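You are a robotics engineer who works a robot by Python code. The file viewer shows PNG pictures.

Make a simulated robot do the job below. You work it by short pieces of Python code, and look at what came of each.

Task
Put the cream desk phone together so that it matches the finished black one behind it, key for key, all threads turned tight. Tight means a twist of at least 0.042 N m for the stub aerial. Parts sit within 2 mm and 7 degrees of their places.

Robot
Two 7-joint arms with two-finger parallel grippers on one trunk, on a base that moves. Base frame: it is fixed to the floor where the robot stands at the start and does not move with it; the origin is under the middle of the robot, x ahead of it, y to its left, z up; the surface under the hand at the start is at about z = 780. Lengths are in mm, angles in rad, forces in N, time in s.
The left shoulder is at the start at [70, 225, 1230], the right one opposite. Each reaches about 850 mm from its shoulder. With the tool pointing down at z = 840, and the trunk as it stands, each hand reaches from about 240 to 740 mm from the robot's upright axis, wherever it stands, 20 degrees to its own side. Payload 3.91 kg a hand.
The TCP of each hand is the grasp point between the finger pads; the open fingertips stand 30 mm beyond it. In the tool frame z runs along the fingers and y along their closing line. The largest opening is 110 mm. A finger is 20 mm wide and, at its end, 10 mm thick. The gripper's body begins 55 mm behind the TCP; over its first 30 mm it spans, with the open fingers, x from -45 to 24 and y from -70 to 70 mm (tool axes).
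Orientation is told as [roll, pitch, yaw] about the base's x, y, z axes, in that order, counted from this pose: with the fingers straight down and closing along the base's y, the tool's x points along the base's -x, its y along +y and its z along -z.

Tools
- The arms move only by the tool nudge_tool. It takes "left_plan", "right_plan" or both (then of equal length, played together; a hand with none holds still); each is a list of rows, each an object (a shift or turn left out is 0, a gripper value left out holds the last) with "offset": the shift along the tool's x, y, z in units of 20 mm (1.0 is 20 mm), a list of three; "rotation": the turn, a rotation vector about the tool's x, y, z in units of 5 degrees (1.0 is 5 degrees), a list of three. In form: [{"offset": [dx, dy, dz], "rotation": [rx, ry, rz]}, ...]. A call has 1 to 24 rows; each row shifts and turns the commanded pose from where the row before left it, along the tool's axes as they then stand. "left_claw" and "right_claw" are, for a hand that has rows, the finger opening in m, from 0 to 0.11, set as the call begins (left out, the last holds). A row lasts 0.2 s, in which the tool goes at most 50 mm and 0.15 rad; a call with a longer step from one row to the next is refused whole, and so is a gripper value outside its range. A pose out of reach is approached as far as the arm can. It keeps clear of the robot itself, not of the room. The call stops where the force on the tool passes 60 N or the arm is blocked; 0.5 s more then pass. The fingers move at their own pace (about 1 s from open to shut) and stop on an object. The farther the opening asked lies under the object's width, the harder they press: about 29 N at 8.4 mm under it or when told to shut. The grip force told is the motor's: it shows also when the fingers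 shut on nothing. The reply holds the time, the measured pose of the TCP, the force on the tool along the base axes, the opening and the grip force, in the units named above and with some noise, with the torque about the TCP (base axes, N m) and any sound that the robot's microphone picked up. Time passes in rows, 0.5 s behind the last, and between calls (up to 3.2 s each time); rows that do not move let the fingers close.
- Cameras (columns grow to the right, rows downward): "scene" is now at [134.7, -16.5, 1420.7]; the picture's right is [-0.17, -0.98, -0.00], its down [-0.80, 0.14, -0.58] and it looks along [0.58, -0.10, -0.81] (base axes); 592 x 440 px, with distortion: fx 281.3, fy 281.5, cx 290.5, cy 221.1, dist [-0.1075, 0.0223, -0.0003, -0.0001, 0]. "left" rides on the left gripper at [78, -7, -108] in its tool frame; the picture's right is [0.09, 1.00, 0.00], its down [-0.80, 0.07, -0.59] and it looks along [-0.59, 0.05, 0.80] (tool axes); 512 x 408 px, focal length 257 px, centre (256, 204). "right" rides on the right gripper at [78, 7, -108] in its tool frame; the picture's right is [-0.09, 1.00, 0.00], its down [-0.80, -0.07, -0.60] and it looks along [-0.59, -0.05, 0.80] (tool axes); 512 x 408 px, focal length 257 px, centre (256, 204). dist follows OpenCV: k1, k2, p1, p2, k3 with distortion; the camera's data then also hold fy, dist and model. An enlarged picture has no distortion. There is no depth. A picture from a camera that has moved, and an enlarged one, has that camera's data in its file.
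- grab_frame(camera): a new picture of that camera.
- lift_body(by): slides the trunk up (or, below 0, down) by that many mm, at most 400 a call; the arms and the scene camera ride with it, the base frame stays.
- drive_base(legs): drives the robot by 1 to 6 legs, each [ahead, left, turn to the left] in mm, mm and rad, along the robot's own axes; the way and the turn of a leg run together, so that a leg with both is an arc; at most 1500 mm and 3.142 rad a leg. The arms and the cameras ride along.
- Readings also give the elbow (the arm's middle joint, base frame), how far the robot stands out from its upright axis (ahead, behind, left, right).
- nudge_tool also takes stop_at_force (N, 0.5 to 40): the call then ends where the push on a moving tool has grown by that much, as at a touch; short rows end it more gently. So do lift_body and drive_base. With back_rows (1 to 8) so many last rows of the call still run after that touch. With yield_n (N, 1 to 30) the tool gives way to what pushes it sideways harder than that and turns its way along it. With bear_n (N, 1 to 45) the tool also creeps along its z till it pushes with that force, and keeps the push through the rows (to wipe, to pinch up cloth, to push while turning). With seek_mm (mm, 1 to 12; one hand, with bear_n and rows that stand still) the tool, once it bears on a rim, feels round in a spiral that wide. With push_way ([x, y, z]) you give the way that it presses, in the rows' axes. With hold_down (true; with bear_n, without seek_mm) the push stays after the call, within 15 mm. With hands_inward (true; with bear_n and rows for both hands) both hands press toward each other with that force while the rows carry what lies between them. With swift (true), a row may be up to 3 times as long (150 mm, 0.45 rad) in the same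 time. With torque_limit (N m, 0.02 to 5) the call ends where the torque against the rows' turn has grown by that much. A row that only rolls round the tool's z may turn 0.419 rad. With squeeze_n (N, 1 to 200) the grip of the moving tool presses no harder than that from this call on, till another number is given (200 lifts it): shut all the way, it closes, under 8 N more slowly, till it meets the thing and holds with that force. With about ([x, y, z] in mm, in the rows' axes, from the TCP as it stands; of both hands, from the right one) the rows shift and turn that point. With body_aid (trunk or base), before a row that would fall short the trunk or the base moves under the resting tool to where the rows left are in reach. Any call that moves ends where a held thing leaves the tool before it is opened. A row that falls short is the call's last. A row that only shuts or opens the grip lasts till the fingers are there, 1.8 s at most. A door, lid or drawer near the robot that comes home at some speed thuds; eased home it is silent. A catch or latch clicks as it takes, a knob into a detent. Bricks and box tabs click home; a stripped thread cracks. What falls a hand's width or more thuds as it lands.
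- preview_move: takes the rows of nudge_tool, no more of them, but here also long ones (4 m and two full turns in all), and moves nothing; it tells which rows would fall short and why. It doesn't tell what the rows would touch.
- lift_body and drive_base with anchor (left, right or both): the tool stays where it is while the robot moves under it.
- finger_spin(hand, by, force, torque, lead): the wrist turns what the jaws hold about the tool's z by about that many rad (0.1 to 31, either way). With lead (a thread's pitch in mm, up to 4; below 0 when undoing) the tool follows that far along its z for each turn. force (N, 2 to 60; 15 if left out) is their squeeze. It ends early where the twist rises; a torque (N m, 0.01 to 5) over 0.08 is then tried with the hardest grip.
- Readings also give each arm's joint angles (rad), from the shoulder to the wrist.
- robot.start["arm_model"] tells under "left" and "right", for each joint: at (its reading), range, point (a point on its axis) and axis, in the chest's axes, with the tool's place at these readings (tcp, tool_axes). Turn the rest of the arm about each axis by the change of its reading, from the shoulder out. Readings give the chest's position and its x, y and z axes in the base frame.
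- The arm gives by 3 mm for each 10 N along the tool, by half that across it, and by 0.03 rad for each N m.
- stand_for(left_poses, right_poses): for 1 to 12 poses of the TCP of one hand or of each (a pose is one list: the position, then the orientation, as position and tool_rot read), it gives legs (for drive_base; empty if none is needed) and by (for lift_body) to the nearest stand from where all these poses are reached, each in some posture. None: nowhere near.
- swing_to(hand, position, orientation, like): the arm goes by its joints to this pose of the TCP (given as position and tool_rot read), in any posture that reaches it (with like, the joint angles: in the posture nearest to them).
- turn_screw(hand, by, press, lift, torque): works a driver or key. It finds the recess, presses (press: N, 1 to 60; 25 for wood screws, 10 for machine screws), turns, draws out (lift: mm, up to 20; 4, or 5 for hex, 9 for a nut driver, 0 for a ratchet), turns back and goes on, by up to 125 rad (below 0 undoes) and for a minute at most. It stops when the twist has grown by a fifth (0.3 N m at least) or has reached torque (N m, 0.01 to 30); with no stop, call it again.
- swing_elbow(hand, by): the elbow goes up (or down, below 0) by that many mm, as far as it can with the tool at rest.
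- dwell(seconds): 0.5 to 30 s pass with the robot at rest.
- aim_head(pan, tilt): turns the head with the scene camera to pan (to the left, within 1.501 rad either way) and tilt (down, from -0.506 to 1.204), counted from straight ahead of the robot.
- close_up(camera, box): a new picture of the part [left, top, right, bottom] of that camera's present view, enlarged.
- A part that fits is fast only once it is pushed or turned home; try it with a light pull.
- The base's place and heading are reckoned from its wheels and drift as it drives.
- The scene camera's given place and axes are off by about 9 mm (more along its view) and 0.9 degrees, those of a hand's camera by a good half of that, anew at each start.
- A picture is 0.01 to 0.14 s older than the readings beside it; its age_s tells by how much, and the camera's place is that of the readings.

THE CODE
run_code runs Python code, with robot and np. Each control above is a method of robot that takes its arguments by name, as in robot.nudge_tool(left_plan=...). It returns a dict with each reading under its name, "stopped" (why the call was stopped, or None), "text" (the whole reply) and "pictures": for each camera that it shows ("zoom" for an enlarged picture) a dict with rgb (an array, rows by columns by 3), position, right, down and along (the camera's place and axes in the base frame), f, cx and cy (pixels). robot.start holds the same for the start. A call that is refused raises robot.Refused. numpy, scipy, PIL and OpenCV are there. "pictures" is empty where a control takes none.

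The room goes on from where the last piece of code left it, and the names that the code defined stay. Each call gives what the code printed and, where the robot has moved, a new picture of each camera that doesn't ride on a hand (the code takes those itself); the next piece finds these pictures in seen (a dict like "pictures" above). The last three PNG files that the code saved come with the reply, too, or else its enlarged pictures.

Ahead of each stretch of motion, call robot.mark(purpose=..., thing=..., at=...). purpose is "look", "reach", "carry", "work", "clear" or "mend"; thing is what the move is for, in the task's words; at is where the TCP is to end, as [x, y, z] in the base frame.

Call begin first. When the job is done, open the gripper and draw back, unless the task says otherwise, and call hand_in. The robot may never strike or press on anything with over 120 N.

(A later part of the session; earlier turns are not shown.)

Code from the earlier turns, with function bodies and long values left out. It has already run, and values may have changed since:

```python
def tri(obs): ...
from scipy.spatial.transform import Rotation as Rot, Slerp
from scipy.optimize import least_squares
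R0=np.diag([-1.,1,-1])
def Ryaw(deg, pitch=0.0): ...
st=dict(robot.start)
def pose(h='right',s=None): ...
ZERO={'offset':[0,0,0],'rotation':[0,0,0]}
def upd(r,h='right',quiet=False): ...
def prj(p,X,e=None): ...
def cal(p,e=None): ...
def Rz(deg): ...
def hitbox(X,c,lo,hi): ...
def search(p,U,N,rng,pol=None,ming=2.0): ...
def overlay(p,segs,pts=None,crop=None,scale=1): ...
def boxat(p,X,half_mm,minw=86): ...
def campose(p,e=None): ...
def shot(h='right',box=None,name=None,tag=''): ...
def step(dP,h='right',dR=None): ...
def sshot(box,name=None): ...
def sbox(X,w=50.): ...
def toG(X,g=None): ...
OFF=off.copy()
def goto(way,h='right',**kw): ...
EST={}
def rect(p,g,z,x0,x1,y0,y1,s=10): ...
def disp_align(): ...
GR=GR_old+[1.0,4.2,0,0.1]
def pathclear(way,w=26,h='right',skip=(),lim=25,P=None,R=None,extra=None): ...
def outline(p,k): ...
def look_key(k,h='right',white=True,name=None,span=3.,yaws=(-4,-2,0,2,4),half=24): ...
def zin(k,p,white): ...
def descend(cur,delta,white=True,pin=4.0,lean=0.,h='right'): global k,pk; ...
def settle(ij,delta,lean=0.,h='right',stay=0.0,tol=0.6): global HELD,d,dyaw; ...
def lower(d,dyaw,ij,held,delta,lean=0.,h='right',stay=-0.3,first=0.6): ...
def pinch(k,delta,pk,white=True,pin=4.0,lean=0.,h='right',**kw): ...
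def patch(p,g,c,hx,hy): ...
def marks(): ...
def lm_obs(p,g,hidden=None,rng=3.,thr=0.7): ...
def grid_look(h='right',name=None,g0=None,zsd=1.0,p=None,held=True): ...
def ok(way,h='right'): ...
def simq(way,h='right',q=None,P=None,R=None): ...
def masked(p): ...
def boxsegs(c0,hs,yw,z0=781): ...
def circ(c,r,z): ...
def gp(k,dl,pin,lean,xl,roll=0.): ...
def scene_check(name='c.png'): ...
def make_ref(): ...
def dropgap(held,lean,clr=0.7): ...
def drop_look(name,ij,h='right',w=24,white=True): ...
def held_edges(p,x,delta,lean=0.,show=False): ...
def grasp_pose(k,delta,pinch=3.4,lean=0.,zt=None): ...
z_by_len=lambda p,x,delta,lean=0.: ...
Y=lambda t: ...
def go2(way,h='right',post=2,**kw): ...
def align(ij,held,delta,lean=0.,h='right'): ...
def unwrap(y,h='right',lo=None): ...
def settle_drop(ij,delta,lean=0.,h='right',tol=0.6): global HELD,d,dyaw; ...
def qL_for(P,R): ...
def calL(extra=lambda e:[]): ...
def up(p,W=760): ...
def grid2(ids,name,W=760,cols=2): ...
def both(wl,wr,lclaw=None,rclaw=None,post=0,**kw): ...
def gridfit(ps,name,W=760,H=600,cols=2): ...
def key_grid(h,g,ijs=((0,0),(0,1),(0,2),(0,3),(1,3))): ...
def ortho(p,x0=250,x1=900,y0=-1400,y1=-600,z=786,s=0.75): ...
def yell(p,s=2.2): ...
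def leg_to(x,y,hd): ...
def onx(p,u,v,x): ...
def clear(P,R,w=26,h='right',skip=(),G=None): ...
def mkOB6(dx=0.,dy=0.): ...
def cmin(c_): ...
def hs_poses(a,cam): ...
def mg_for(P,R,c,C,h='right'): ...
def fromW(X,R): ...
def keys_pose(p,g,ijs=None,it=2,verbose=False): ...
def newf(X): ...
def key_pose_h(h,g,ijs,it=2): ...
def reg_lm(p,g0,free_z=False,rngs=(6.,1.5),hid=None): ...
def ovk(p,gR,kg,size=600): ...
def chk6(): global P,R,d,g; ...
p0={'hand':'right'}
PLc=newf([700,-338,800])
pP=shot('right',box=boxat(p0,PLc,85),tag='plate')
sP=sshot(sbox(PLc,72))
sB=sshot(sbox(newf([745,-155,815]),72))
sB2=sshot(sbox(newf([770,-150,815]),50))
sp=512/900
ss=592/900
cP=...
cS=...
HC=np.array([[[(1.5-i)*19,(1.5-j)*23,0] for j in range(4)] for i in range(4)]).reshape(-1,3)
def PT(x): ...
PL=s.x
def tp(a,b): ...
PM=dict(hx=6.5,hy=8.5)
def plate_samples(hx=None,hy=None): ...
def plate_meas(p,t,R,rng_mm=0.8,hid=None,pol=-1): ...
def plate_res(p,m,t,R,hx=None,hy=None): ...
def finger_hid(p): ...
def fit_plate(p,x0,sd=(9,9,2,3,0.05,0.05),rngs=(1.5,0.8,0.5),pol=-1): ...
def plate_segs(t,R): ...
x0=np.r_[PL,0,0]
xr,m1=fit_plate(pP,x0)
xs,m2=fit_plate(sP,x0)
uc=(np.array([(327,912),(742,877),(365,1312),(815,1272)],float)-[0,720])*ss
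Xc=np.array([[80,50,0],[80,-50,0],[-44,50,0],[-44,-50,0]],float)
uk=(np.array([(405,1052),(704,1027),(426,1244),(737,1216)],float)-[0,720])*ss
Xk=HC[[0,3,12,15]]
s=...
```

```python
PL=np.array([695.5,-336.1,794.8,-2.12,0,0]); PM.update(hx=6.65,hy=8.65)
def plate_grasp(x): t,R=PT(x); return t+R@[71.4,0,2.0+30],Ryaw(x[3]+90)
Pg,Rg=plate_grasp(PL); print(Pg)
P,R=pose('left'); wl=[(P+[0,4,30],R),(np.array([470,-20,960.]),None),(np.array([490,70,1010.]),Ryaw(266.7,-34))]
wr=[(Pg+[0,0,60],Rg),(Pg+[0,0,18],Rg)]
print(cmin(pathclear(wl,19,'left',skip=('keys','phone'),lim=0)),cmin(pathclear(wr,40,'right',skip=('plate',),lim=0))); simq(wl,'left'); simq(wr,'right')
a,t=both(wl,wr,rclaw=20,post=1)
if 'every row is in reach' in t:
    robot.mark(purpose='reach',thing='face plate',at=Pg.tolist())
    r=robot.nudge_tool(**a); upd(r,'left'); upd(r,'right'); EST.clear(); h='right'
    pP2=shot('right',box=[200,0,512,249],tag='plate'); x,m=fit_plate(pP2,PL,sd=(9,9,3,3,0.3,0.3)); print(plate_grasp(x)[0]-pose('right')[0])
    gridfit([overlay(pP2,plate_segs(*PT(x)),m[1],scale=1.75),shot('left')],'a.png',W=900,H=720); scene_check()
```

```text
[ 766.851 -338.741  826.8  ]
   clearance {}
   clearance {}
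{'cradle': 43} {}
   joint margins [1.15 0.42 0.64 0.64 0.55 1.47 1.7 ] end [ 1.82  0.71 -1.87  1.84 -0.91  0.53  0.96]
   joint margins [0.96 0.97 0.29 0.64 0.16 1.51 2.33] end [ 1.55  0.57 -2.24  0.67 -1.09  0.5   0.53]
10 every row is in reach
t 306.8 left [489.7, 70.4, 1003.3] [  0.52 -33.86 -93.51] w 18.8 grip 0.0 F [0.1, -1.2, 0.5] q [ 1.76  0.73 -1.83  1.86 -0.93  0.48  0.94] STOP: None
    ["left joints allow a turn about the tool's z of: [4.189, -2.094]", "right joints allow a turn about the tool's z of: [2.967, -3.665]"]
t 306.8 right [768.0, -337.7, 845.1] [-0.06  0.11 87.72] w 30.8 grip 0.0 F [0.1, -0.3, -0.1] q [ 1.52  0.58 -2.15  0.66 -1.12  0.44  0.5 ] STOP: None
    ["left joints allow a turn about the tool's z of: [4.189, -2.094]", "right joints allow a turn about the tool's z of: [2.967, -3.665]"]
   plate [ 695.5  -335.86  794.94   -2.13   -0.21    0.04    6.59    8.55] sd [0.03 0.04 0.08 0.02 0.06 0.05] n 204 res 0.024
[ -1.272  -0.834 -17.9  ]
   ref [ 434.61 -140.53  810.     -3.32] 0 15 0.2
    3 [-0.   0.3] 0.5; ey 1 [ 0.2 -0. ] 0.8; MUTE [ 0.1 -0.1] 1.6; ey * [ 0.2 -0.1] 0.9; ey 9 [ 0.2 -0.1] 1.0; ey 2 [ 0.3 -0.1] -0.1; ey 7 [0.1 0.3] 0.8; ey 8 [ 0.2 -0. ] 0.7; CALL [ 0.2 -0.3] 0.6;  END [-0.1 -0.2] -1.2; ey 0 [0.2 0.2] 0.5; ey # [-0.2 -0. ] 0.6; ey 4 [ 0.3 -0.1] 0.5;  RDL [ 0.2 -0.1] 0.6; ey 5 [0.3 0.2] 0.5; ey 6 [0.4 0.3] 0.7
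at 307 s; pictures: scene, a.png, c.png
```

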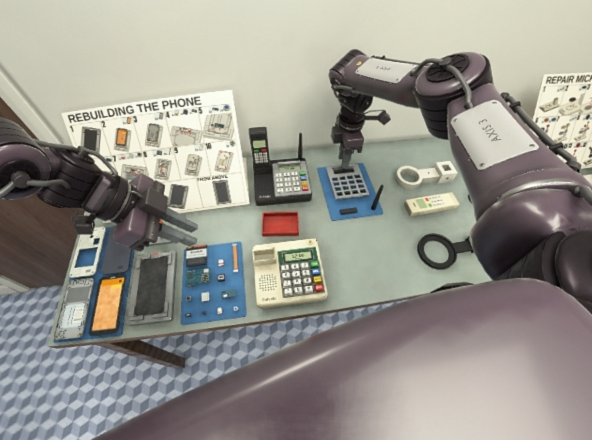

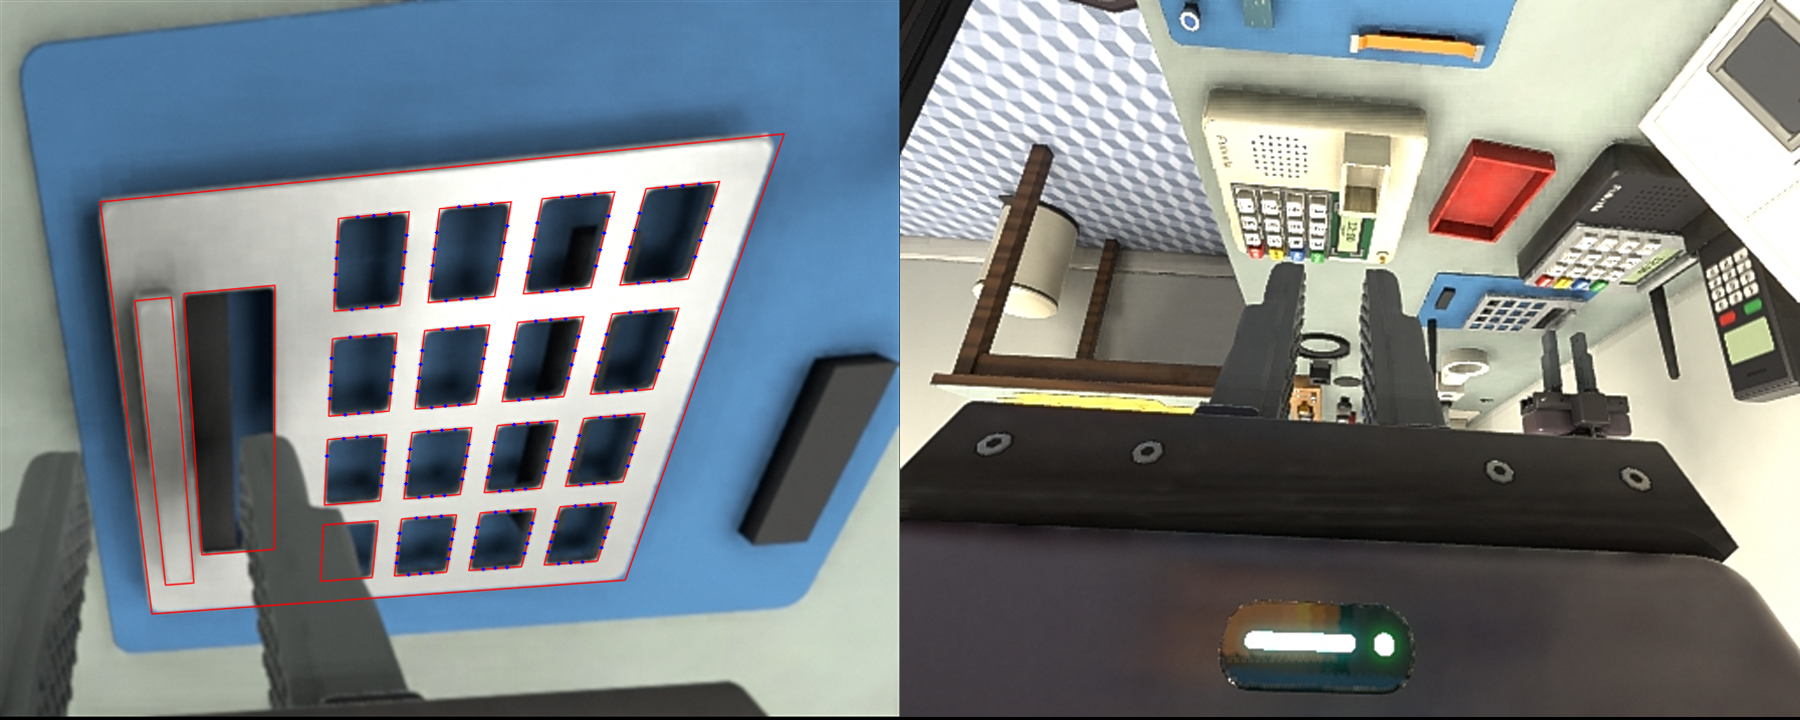

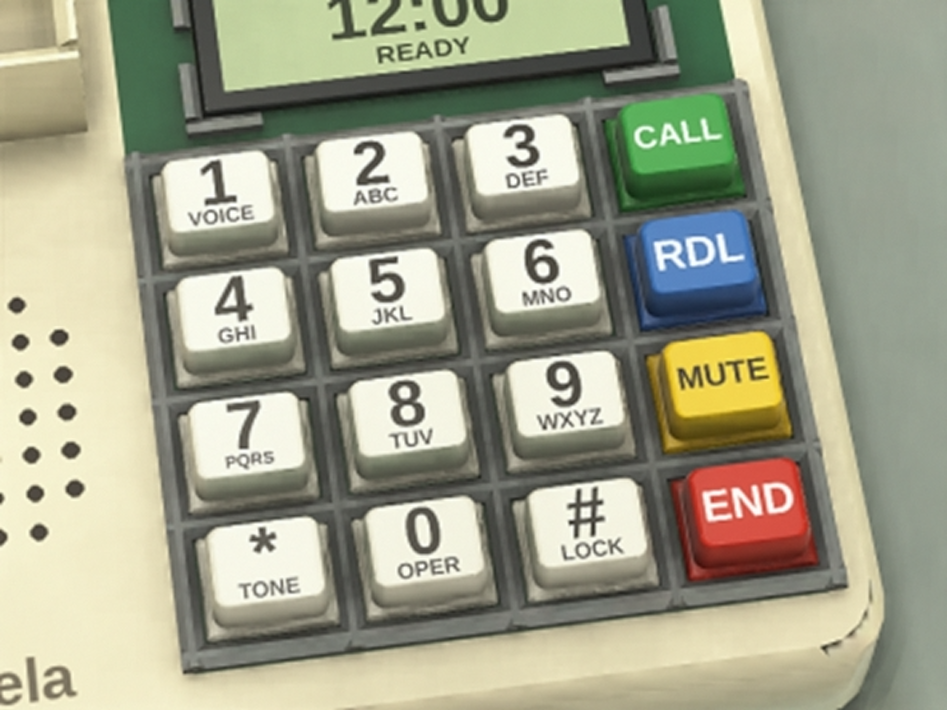

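```python
PL=x.copy(); PL[4:]=0; Pg,Rg=plate_grasp(PL); EST['right']=pose('right')[0]
goto([(Pg+[0.3,0,0.3],Rg)],h,nmin=4,post=1)
pP3=shot('right',box=[200,0,512,249],tag='plate'); x,m=fit_plate(pP3,PL,sd=(9,9,3,3,0.3,0.3)); dP=plate_grasp(x)[0]-pose('right')[0]; print(dP)
pz=shot('right',box=[205,115,305,195]); gridfit([overlay(pP3,plate_segs(*PT(x)),m[1],scale=1.75),pz],'a.png',W=900,H=720)
```

```text
t 308.9 right [767.6, -338.2, 827.1] [ 0.06  0.06 87.78] w 20.0 grip 0.1 F [0.7, -0.5, -0.5] q [ 1.47  0.56 -2.16  0.61 -1.09  0.45  0.49] STOP: None
    ["right joints allow a turn about the tool's z of: [3.142, -3.665]"]
   err [ 0.45  0.32 -0.14]
   plate [ 696.1  -335.07  794.36   -2.16   -0.27   -0.02    6.63    8.58] sd [0.03 0.04 0.06 0.02 0.05 0.05] n 214 res 0.027
[-0.298  0.448 -0.403]
at 309 s; pictures: scene, a.png
```

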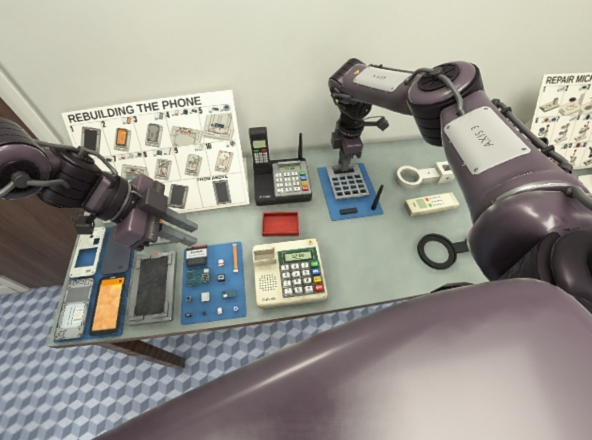

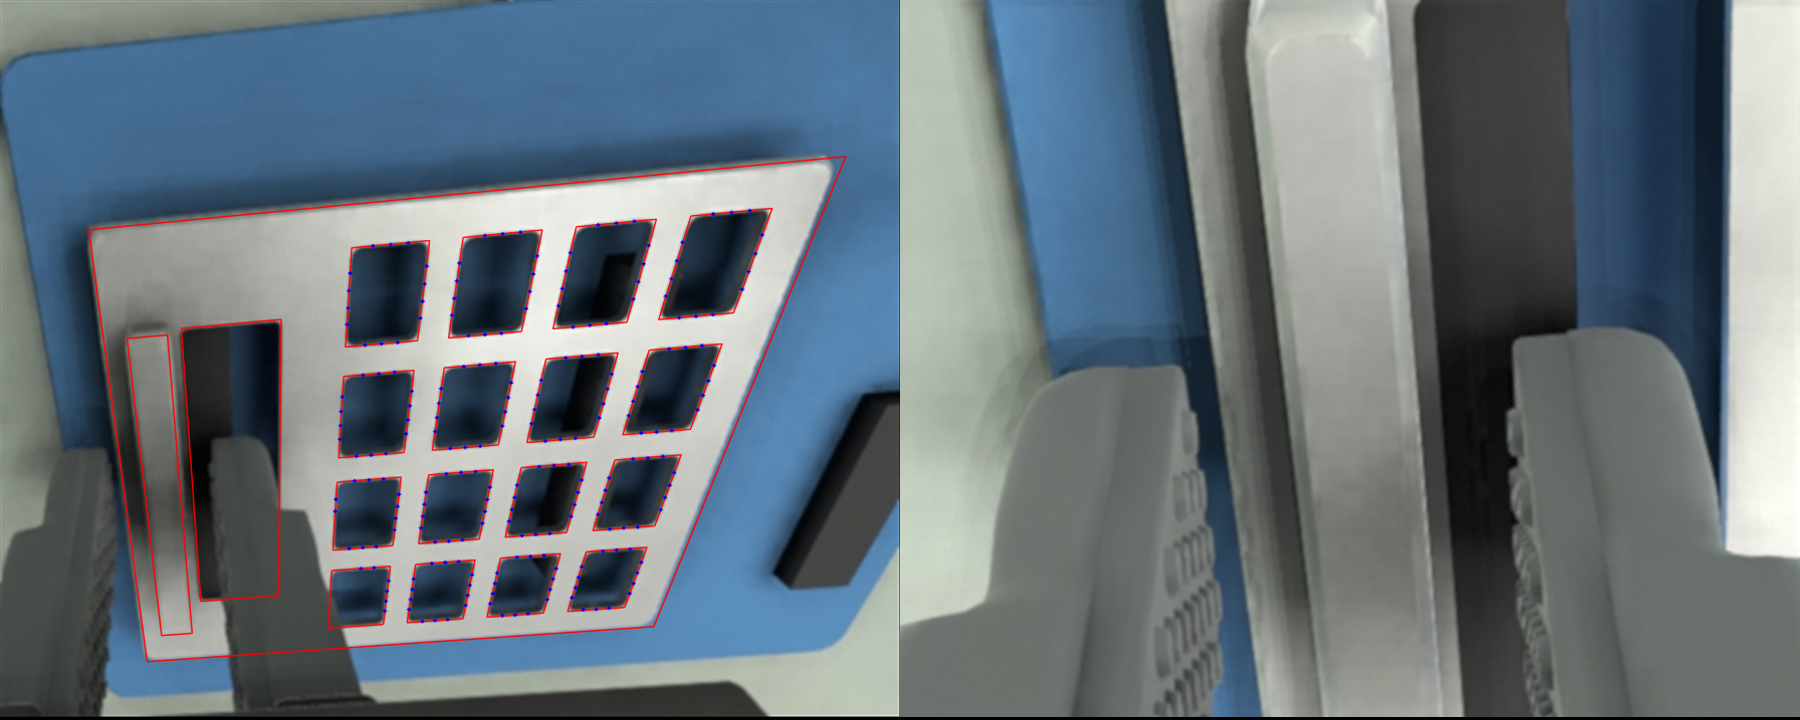

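```python
r=upd(robot.nudge_tool(right_plan=[ZERO],right_claw=0.0,squeeze_n=200),h)
def plate_held(x0,name=None,pol=-1,rngs=(2.0,1.0,0.5)):
    p=shot('right',box=[200,0,512,249],tag='plate'); x,m=fit_plate(p,x0,sd=(9,9,4,3,3,3),pol=pol,rngs=rngs); t,Rr=PT(x); P,R=pose('right'); H=(R.T@(t-P),R.T@Rr)
    print('   in tool',H[0].round(2),Rot.from_matrix((Ryaw(90).T).T@H[1]).as_euler('ZYX',degrees=True).round(2)); return x,H,overlay(p,plate_segs(t,Rr),m[1],scale=1.75)
x,HP,im1=plate_held(x)
assert 4<st['right_width']<9
P,R=pose(h); EST[h]=P; robot.mark(purpose='carry',thing='face plate',at=(GR[:3]+Rz(GR[3])@[70.7,-0.6,38.3]).tolist())
goto([(P+[0,0,15],R),(P+[-6,22,52],R)],h,post=2)
def plate_pred(H): P,R=pose('right'); return np.r_[P+R@H[0],Rot.from_matrix(R@H[1]).as_euler('ZYX',degrees=True)]
x,HP2,im2=plate_held(plate_pred(HP)); gridfit([im1,im2],'a.png',W=900,H=720); print(st['right_force'],st['right_torque'],st.get('right_mean force'))
```

```text
t 309.6 right [767.4, -337.8, 827.6] [ 0.29  0.   87.78] w 7.1 grip 28.9 F [0.6, -0.5, 0.2] q [ 1.47  0.56 -2.16  0.61 -1.1   0.45  0.49] STOP: None
    ["right joints allow a turn about the tool's z of: [3.142, -3.665]"]
   plate [ 695.97 -334.95  794.59   -2.18   -0.05   -0.01    6.62    8.58] sd [0.03 0.03 0.06 0.02 0.05 0.04] n 224 res 0.027
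   in tool [-0.08 71.32 33.37] [ 0.04 -0.33 -0.01]
t 311.5 right [760.0, -316.3, 878.7] [ 0.29  0.   87.78] w 7.1 grip 28.5 F [-0.1, -0.5, -0.4] q [ 1.6   0.64 -2.09  0.82 -1.2   0.36  0.54] STOP: None
    ["right joints allow a turn about the tool's z of: [2.793, -3.84]"]
   err [-1.4 -0.5 -0.9]
   plate [ 688.51 -313.35  845.55   -2.23   -0.11   -0.      6.72    8.7 ] sd [0.03 0.03 0.06 0.02 0.05 0.05] n 224 res 0.032
   in tool [-0.18 71.38 33.5 ] [-0.01 -0.39 -0.  ]
[-0.1, -0.5, -0.4] [0.0, -0.03, 0.02] [-0.02, 0.11, -0.4]
at 312 s; pictures: scene, a.png
```

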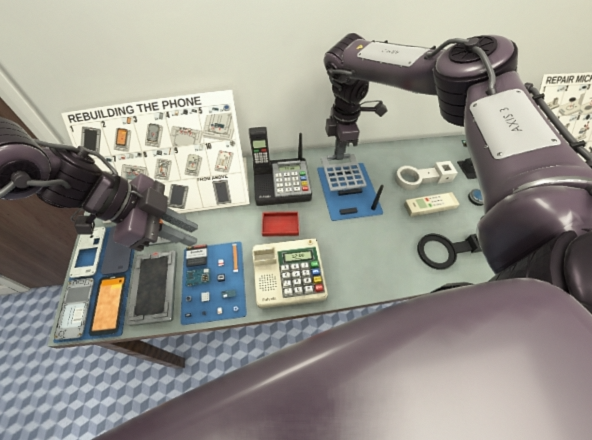

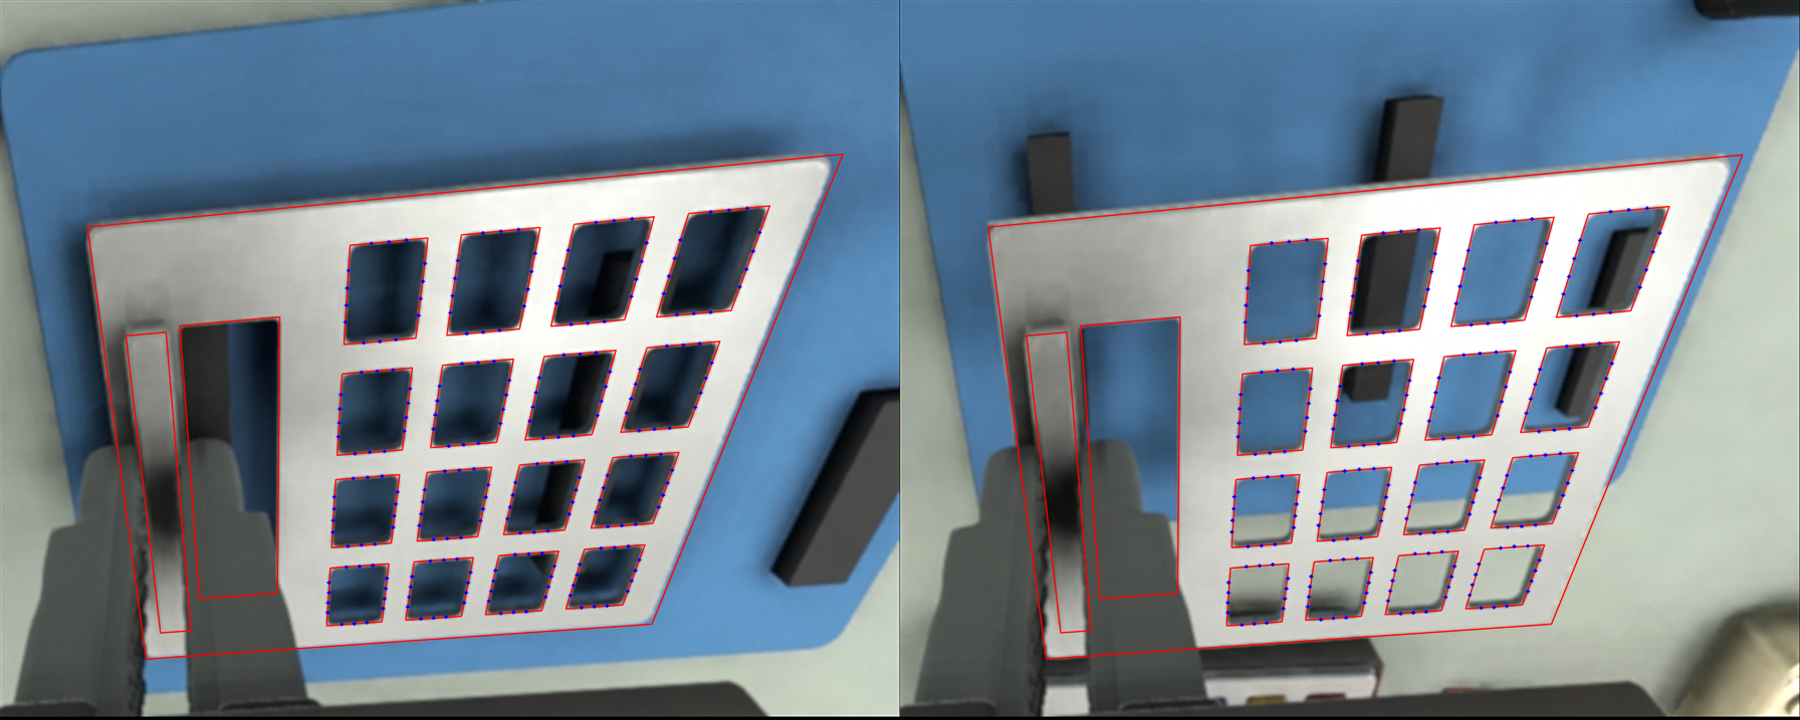

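```python
sA=sshot(sbox(GR[:3]+[20,30,0],100)); gS=reg_lm(sA,GR)
p0={'hand':'left'}; p0['TP'],p0['TR']=pose('left'); lA=shot('left',box=boxat(p0,GR[:3]+[25,30,0],105),tag='lA'); gL=reg_lm(lA,GR,free_z=True)
gridfit([rect(sA,gS,0,-55,110,-65,120,s=5),rect(lA,gL,0,-55,110,-65,120,s=5)],'a.png',W=925,H=825)
```

```text
   reg [ 434.77 -140.61  810.     -3.32] [((0, 2), 0.99), ((0, 0), 0.99), ((2, 3), 0.98), ((3, 0), 0.98), ((2, 2), 0.99), ((0, 1), 0.99), ((2, 0), 0.99), ((2, 1), 0.99), ((0, 3), 0.98), ((3, 3), 0.98), ((3, 1), 0.99), ((3, 2), 0.99), ((1, 0), 0.99), ((1, 3), 0.99), ((1, 1), 0.99), ((1, 2), 0.99)] 0.15
   reg [ 435.89 -140.7   811.14   -3.26] [((0, 2), 0.96), ((0, 0), 0.95), ((2, 3), 0.87), ((3, 0), 0.93), ((2, 2), 0.96), ((0, 1), 0.97), ((2, 0), 0.96), ((2, 1), 0.97), ((0, 3), 0.93), ((3, 3), 0.93), ((3, 1), 0.97), ((3, 2), 0.93), ((1, 0), 0.96), ((1, 3), 0.94), ((1, 1), 0.97), ((1, 2), 0.97)] 0.19
at 312 s; pictures: a.png
```

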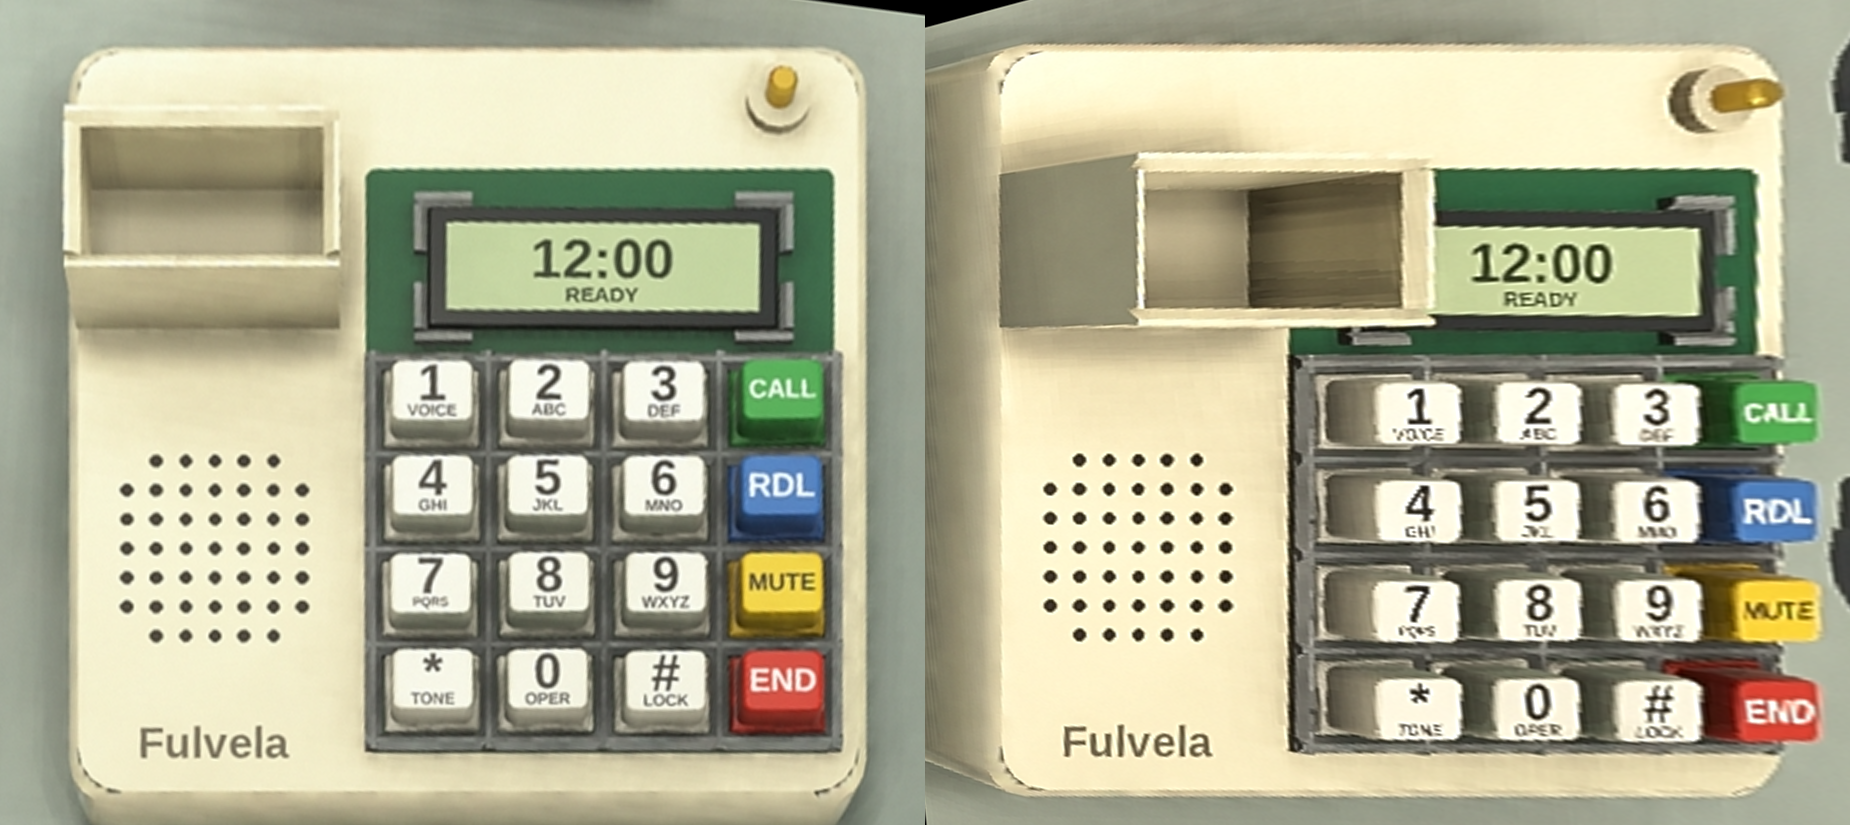

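```python
def triG(obs):
    A=np.zeros((3,3));b=np.zeros(3);rs=[]
    for p,g_,X in obs:
        o=toG(campose(p)[0],g_); d=np.array(X,float)-o; d/=np.linalg.norm(d); M=np.eye(3)-np.outer(d,d); A+=M;b+=M@o; rs.append((o,M))
    X=np.linalg.solve(A,b); return X.round(2),[round(float(np.linalg.norm(M@(X-o))),2) for o,M in rs]
rc_=lambda u,v:(110-v/5,120-u/5,0)
print('stud top',triG([(sA,gS,rc_(783,76)),(lA,gL,rc_(843,93))]),'boss',triG([(sA,gS,rc_(778,95)),(lA,gL,rc_(792,97))]))
HP=(0.5*(HP[0]+HP2[0]),HP2[1])
def plate_seat(g,z=6.1,off=(0,0)):
    t=g[:3]+Rz(g[3])@[OFF[0]+0.1+off[0],OFF[1]+off[1],z]; Rr=Rz(g[3])@Rot.from_euler('y',-0.2,degrees=True).as_matrix(); R=Rr@HP[1].T; return t-R@HP[0],R
Ps,Rs=plate_seat(GR); Ph,_=plate_seat(GR,20.,(0,-3)); print(Ps,Ph,Rot.from_matrix(Rs@R0.T).as_euler('ZYX',degrees=True))
XP=np.array([[x,y,z] for x in np.linspace(-44,80,14) for y in np.linspace(-50,50,11) for z in(0,-6)])@HP[1].T+HP[0]
way=[(np.array([690,-270,884.]),None),(Ph+[8,-22,22],Rs),(Ph+[0,0,10],Rs),(Ph,Rs)]
c_=pathclear(way,7,h,skip=('plate',),lim=30,extra=XP); good=ok(way,h); simq(way,h)
```

```text
stud top (array([ 89.85, -35.33,   8.47]), [0.28, 0.28]) boss (array([ 90.1 , -35.37,   1.88]), [0.11, 0.11])
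[ 505.374 -145.387  849.292] [ 505.2   -148.382  863.192] [86.688 -0.001  0.194]
   clearance {'aerial': 28, 'black': 11, 'cradle': 5, 'phone': 13, 'keys': 5, 'stud': 4}
   joint margins [1.27 1.04 0.47 0.51 0.25 1.65 1.51] end [ 1.62  0.78 -2.    1.97 -1.19 -0.12  1.48]
at 312 s; pictures: scene
```

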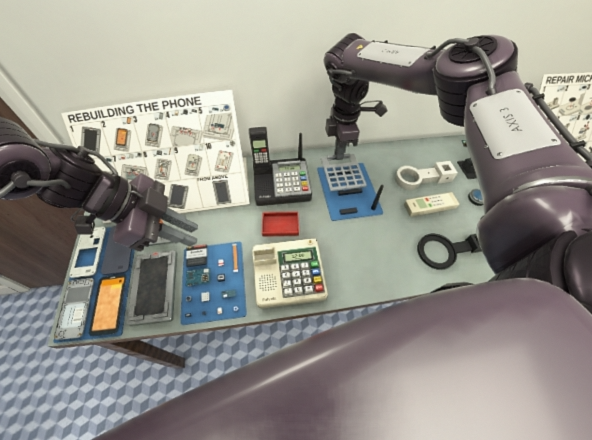

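```python
Ph,_=plate_seat(GR,22.,(-1,-3))
way=[(np.array([690,-272,888.]),None),(Ph+[8,-22,21],Rs),(Ph+[0,0,9],Rs),(Ph,Rs)]
assert ok(way,h); robot.mark(purpose='carry',thing='face plate',at=Ps.tolist()); goto(way,h,post=1)
pr=shot('right',box=[200,0,512,260],tag='plateh'); sH=sshot(sbox(GR[:3]+[20,30,0],100)); p0={'hand':'left'}; p0['TP'],p0['TR']=pose('left'); lH=shot('left',box=boxat(p0,GR[:3]+[25,30,0],105))
xp=plate_pred(HP); gridfit([overlay(pr,plate_segs(*PT(xp)),None,scale=1.75),sH,lH],'a.png',W=900,H=720)
```

```text
t 314.7 right [503.2, -149.6, 863.7] [ 0.23 -0.29 86.8 ] w 7.1 grip 28.9 F [-0.1, 0.1, -0.3] q [ 1.56  0.8  -1.94  1.99 -1.22 -0.15  1.48] STOP: None
    ["right joints allow a turn about the tool's z of: [1.571, -4.538]"]
   err [-1.   -1.28 -1.49]
at 315 s; pictures: scene, a.png
```

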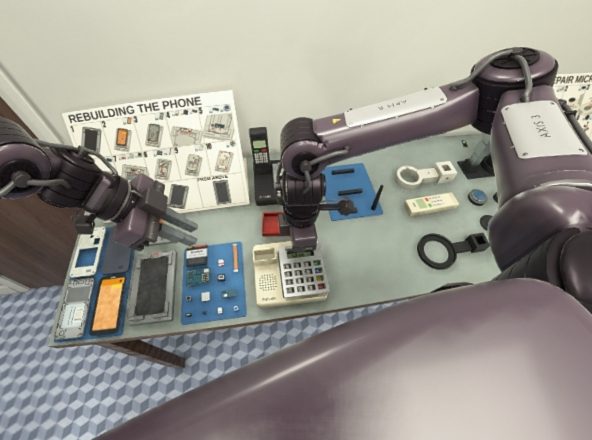

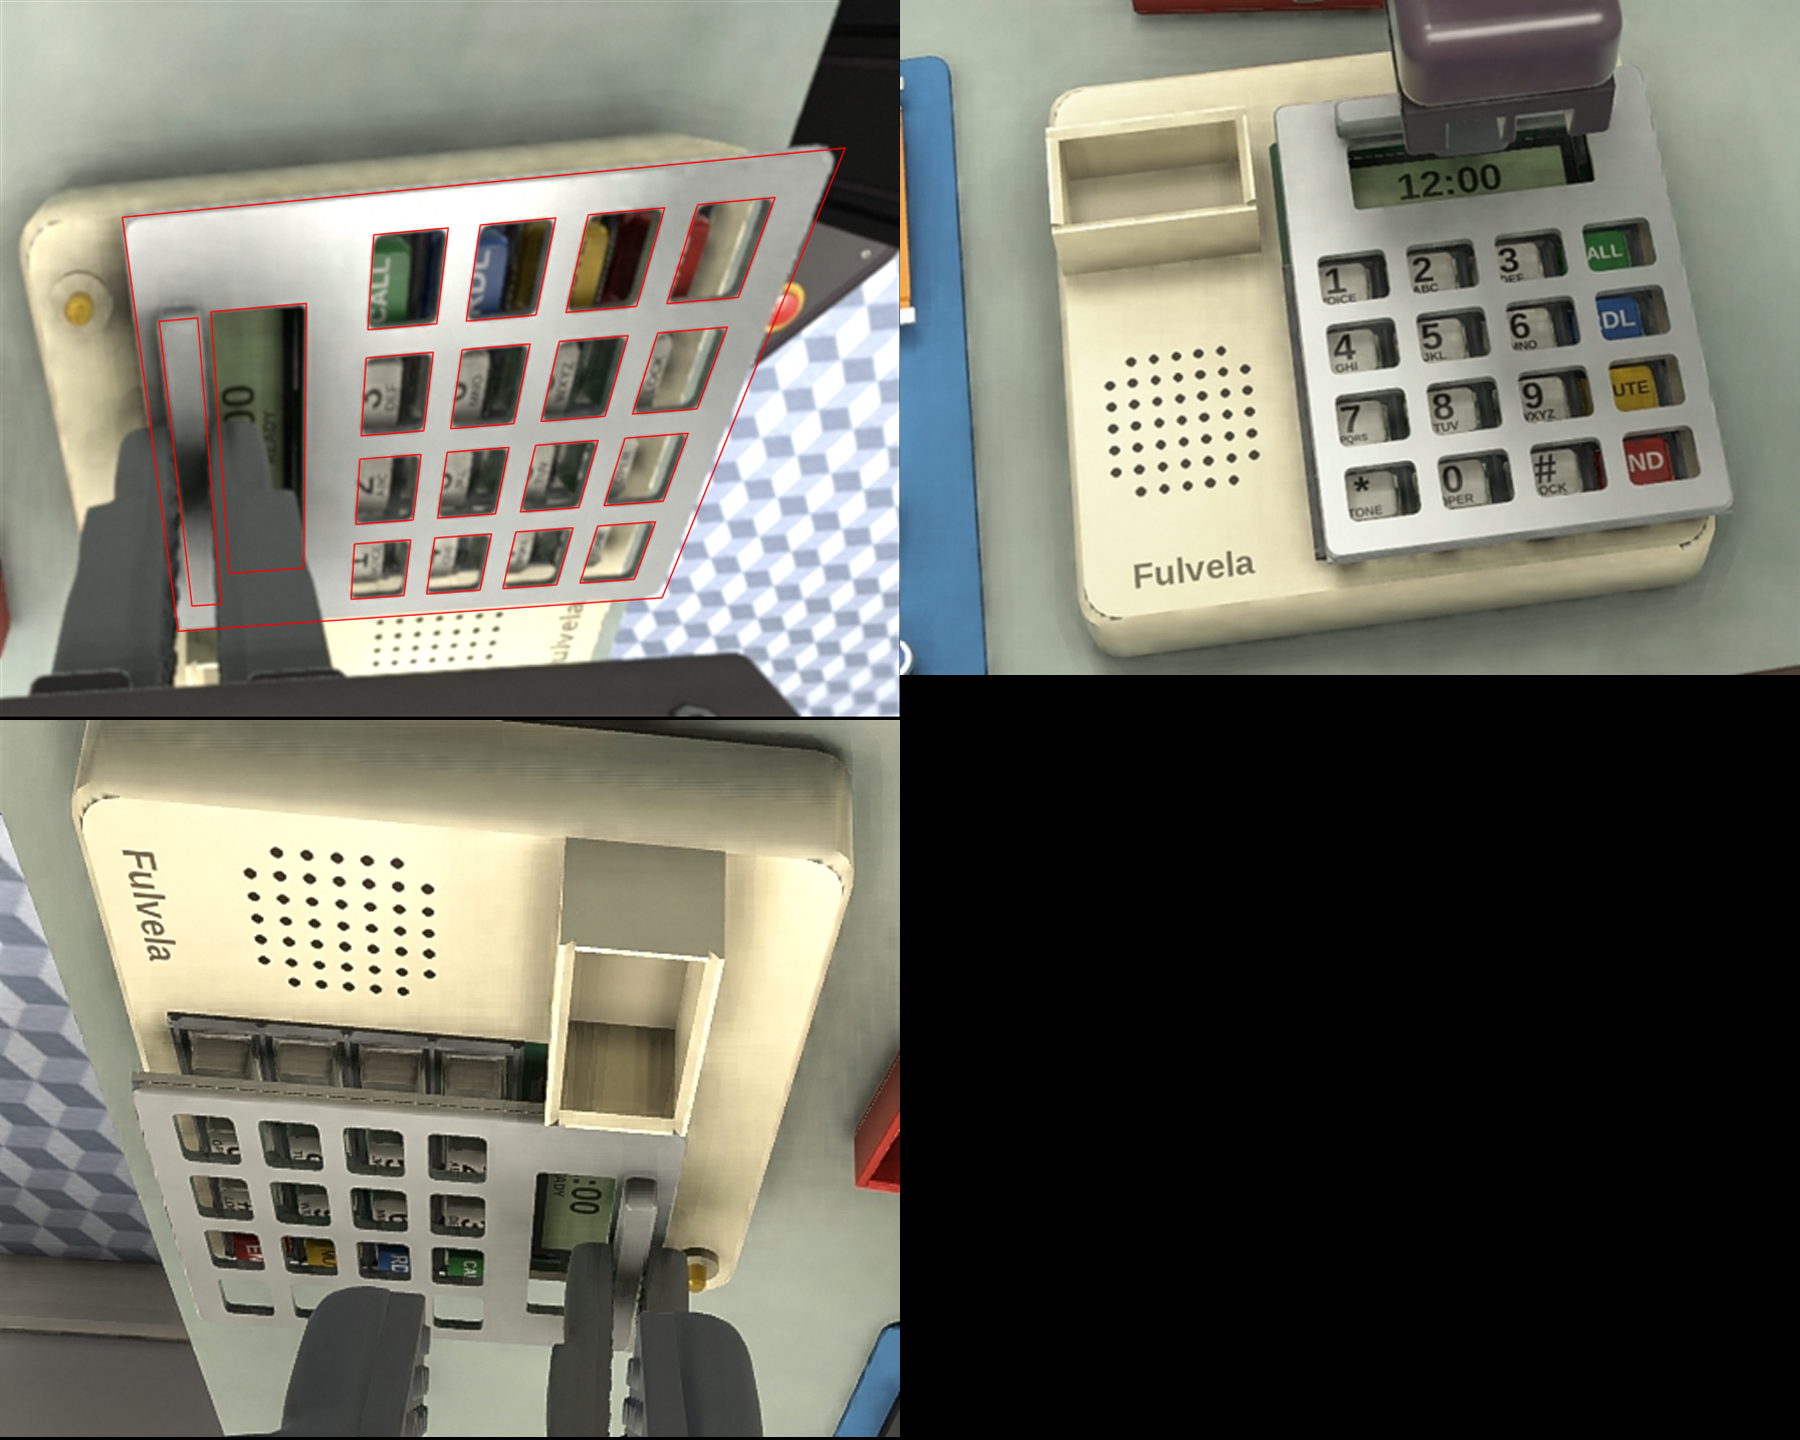

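```python
from scipy import ndimage as ndi
def spk_dots(p,g,z=-0.3):
    S=10; im=rect(p,g,z,-24,24,52,102,s=S).astype(np.float32).mean(2); bg=ndi.median_filter(im,41); dk=np.clip((bg-im)/bg-0.15,0,None); lab,n=ndi.label(dk>0.12); out=[]
    for i in range(1,n+1):
        m=ndi.binary_dilation(lab==i,iterations=3); a=(lab==i).sum()
        if 200<a<1300: v,u=ndi.center_of_mass(dk*m); out.append([24-v/S,102-u/S,z])
    return np.array(out)
SPK=spk_dots(sA,gS); b_=spk_dots(lA,gL); print(len(SPK),len(b_),SPK.mean(0),b_.mean(0))
SPKc={'scene':SPK,'left':b_,'right':SPK}
def reg_spk(p,g0,zsd=0.05,ysd=0.02):
    g=np.array(g0,float); REFD=SPKc[p['hand']]
    D=spk_dots(p,g); dd=np.linalg.norm(D[:,None]-REFD[None],axis=2); j=dd.argmin(1); kp=dd.min(1)<2.8; U=prj(p,D[kp]@Rz(g[3]).T+g[:3]); X=REFD[j[kp]]; sc=p['f']/((g[:3]-campose(p)[0])@campose(p)[1][:,2])
    s=least_squares(lambda x:np.r_[((prj(p,X@Rz(x[3]).T+x[:3])-U)/sc/0.05).ravel(),(x[2]-g0[2])/zsd,(x[3]-g0[3])/ysd],g,loss='soft_l1'); print('   spk',p['hand'],s.x.round(2),kp.sum(),round(float(np.abs(s.fun[:-2]).mean())*0.05,3)); return s.x
def plate_rel(x0,show=True):
    sH=sshot(sbox(GR[:3]+[10,25,0],84)); p0={'hand':'left'}; p0['TP'],p0['TR']=pose('left'); lH=shot('left',box=boxat(p0,GR[:3]+[10,25,5],88)); pr=shot('right',box=[200,0,512,260],tag='plateh')
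    obs=[(sH,reg_spk(sH,gS,1.,0.2)),(lH,reg_spk(lH,gL,1.,0.2))]; x=np.array(x0,float)
    def Tw(x,g_): t,R=PT(x); return Rz(g_[3])@t+g_[:3],Rz(g_[3])@R
    for rg in(1.5,0.8,0.5):
        ms=[plate_meas(p,*Tw(x,g_),rg,finger_hid(p),-1) for p,g_ in obs]
        s=least_squares(lambda x:np.concatenate([plate_res(p,m,*Tw(x,g_),6.75,8.75)/0.1 for (p,g_),m in zip(obs,ms)]+[(x-x0)/[5,5,5,2,1,1]]),x,loss='cauchy'); x=s.x
    print('   plate in grid',x.round(2),'offset',(x[:3]-[OFF[0]+0.1,OFF[1],6.1]).round(2),'n',[len(m[0]) for m in ms],'res',round(float(np.median(np.abs(s.fun)))*0.1,3))
    gridfit([overlay(p,plate_segs(*Tw(x,g_)),m[1],scale=1.75) for (p,g_),m in zip(obs,ms)]+[pr],'a.png',W=900,H=720); return x
def pl_grid(): xp=plate_pred(HP); return np.r_[toG(xp[:3]),xp[3]-GR[3],xp[4:]]
x0=pl_grid(); print(x0.round(2)); xg=plate_rel(x0)
```

```text
45 45 [ 0.512 77.136 -0.3  ] [ 0.544 77.141 -0.3  ]
[-2.53 -4.91 20.55  0.11 -0.17  0.29]
   spk scene [ 434.77 -140.61  809.91   -3.32] 45 0.01
   spk left [ 435.53 -141.26  810.38   -3.25] 45 0.015
   plate in grid [-3.17 -5.22 19.48  0.13  0.02  0.31] offset [-2.59 -4.62 13.38] n [224, 180] res 0.057
at 315 s; pictures: a.png
```

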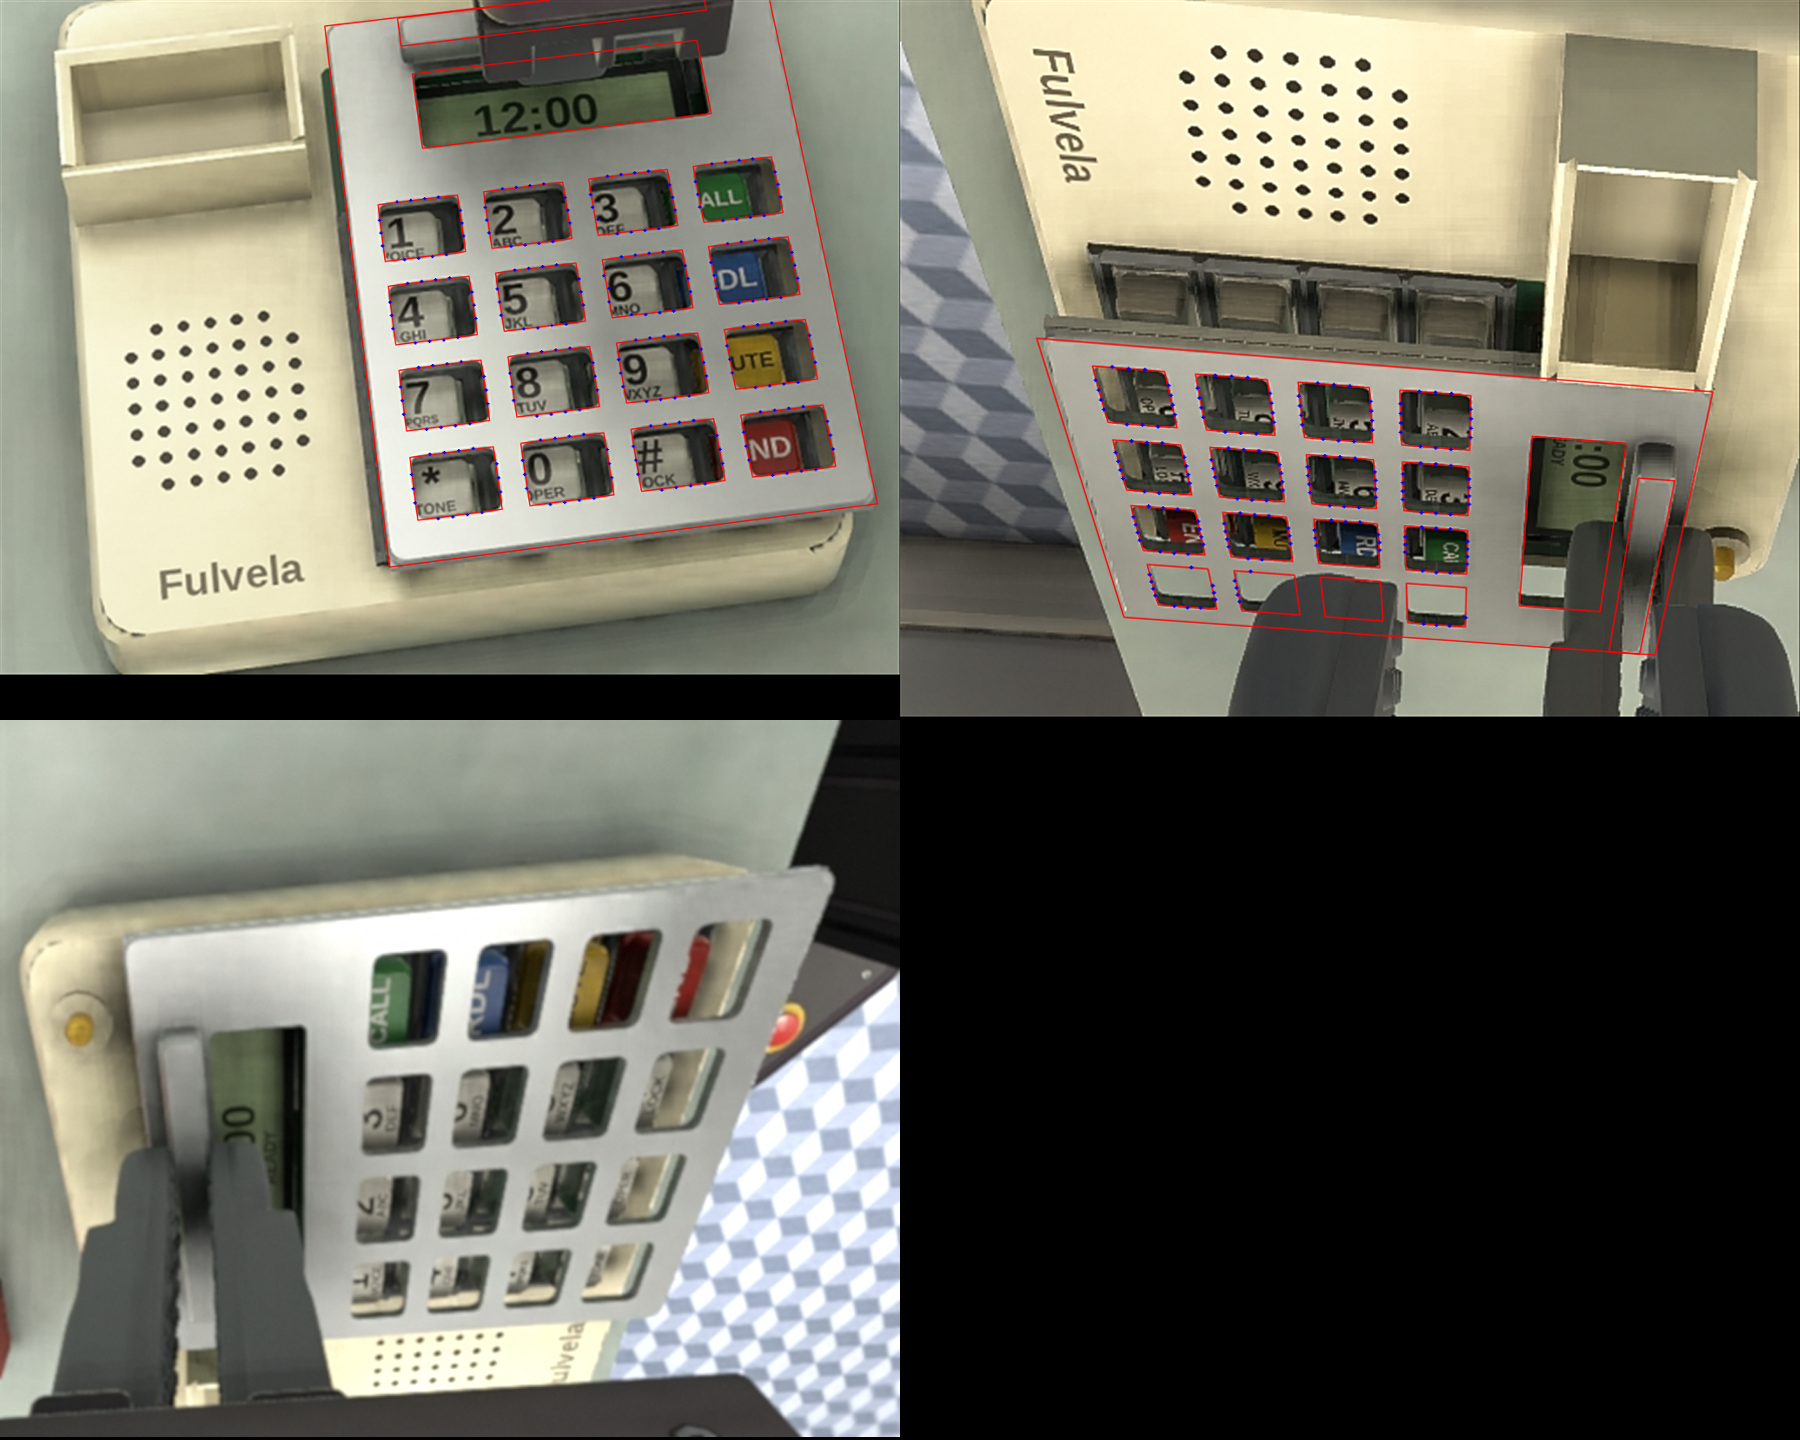

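```python
def pl_move(xg,dz,gain=(0.8,0.9),rot=True,n=3,F=4):
    off=xg[:3]-[OFF[0]+0.1,OFF[1],6.1]; P,R=pose(h); dl=Rz(GR[3])@np.r_[-off[:2]*gain,0]; Rn=None
    if rot:
        dR=Rz(GR[3])@Rot.from_euler('ZYX',-xg[3:]*0.9,degrees=True).as_matrix()@Rz(-GR[3]); Rn=dR@R; dl=dl+(R-Rn)@HP[0]
    rows=[step(dl+[0,0,dz/n*0.6],h,Rn)]+[step([0,0,dz*(1-0.6/n)/(n-1)],h)]*(n-1) if n>1 else [step(dl+[0,0,dz],h,Rn)]
    return upd(robot.nudge_tool(right_plan=rows,stop_at_force=F),h)
r=pl_move(xg,-6.0)
x0=xg.copy(); x0[:3]=[OFF[0],OFF[1],xg[2]-6]; x0[3:]=0; print(pl_grid().round(2)); xg=plate_rel(x0)
```

```text
t 315.7 right [504.9, -146.4, 857.6] [-0.17  0.34 86.86] w 7.1 grip 29.3 F [-0.5, -0.6, -0.7] q [ 1.56  0.78 -1.94  1.97 -1.23 -0.16  1.48] STOP: None
    ["right joints allow a turn about the tool's z of: [1.571, -4.538]"]
[-0.78 -2.05 13.95  0.18 -0.57 -0.35]
   spk scene [ 434.73 -140.6   809.94   -3.32] 45 0.01
   spk left [ 435.52 -141.25  810.39   -3.25] 45 0.015
   plate in grid [-1.09 -1.81 15.02  0.13 -0.37 -0.27] offset [-0.51 -1.21  8.92] n [223, 190] res 0.062
at 316 s; pictures: scene, a.png
```

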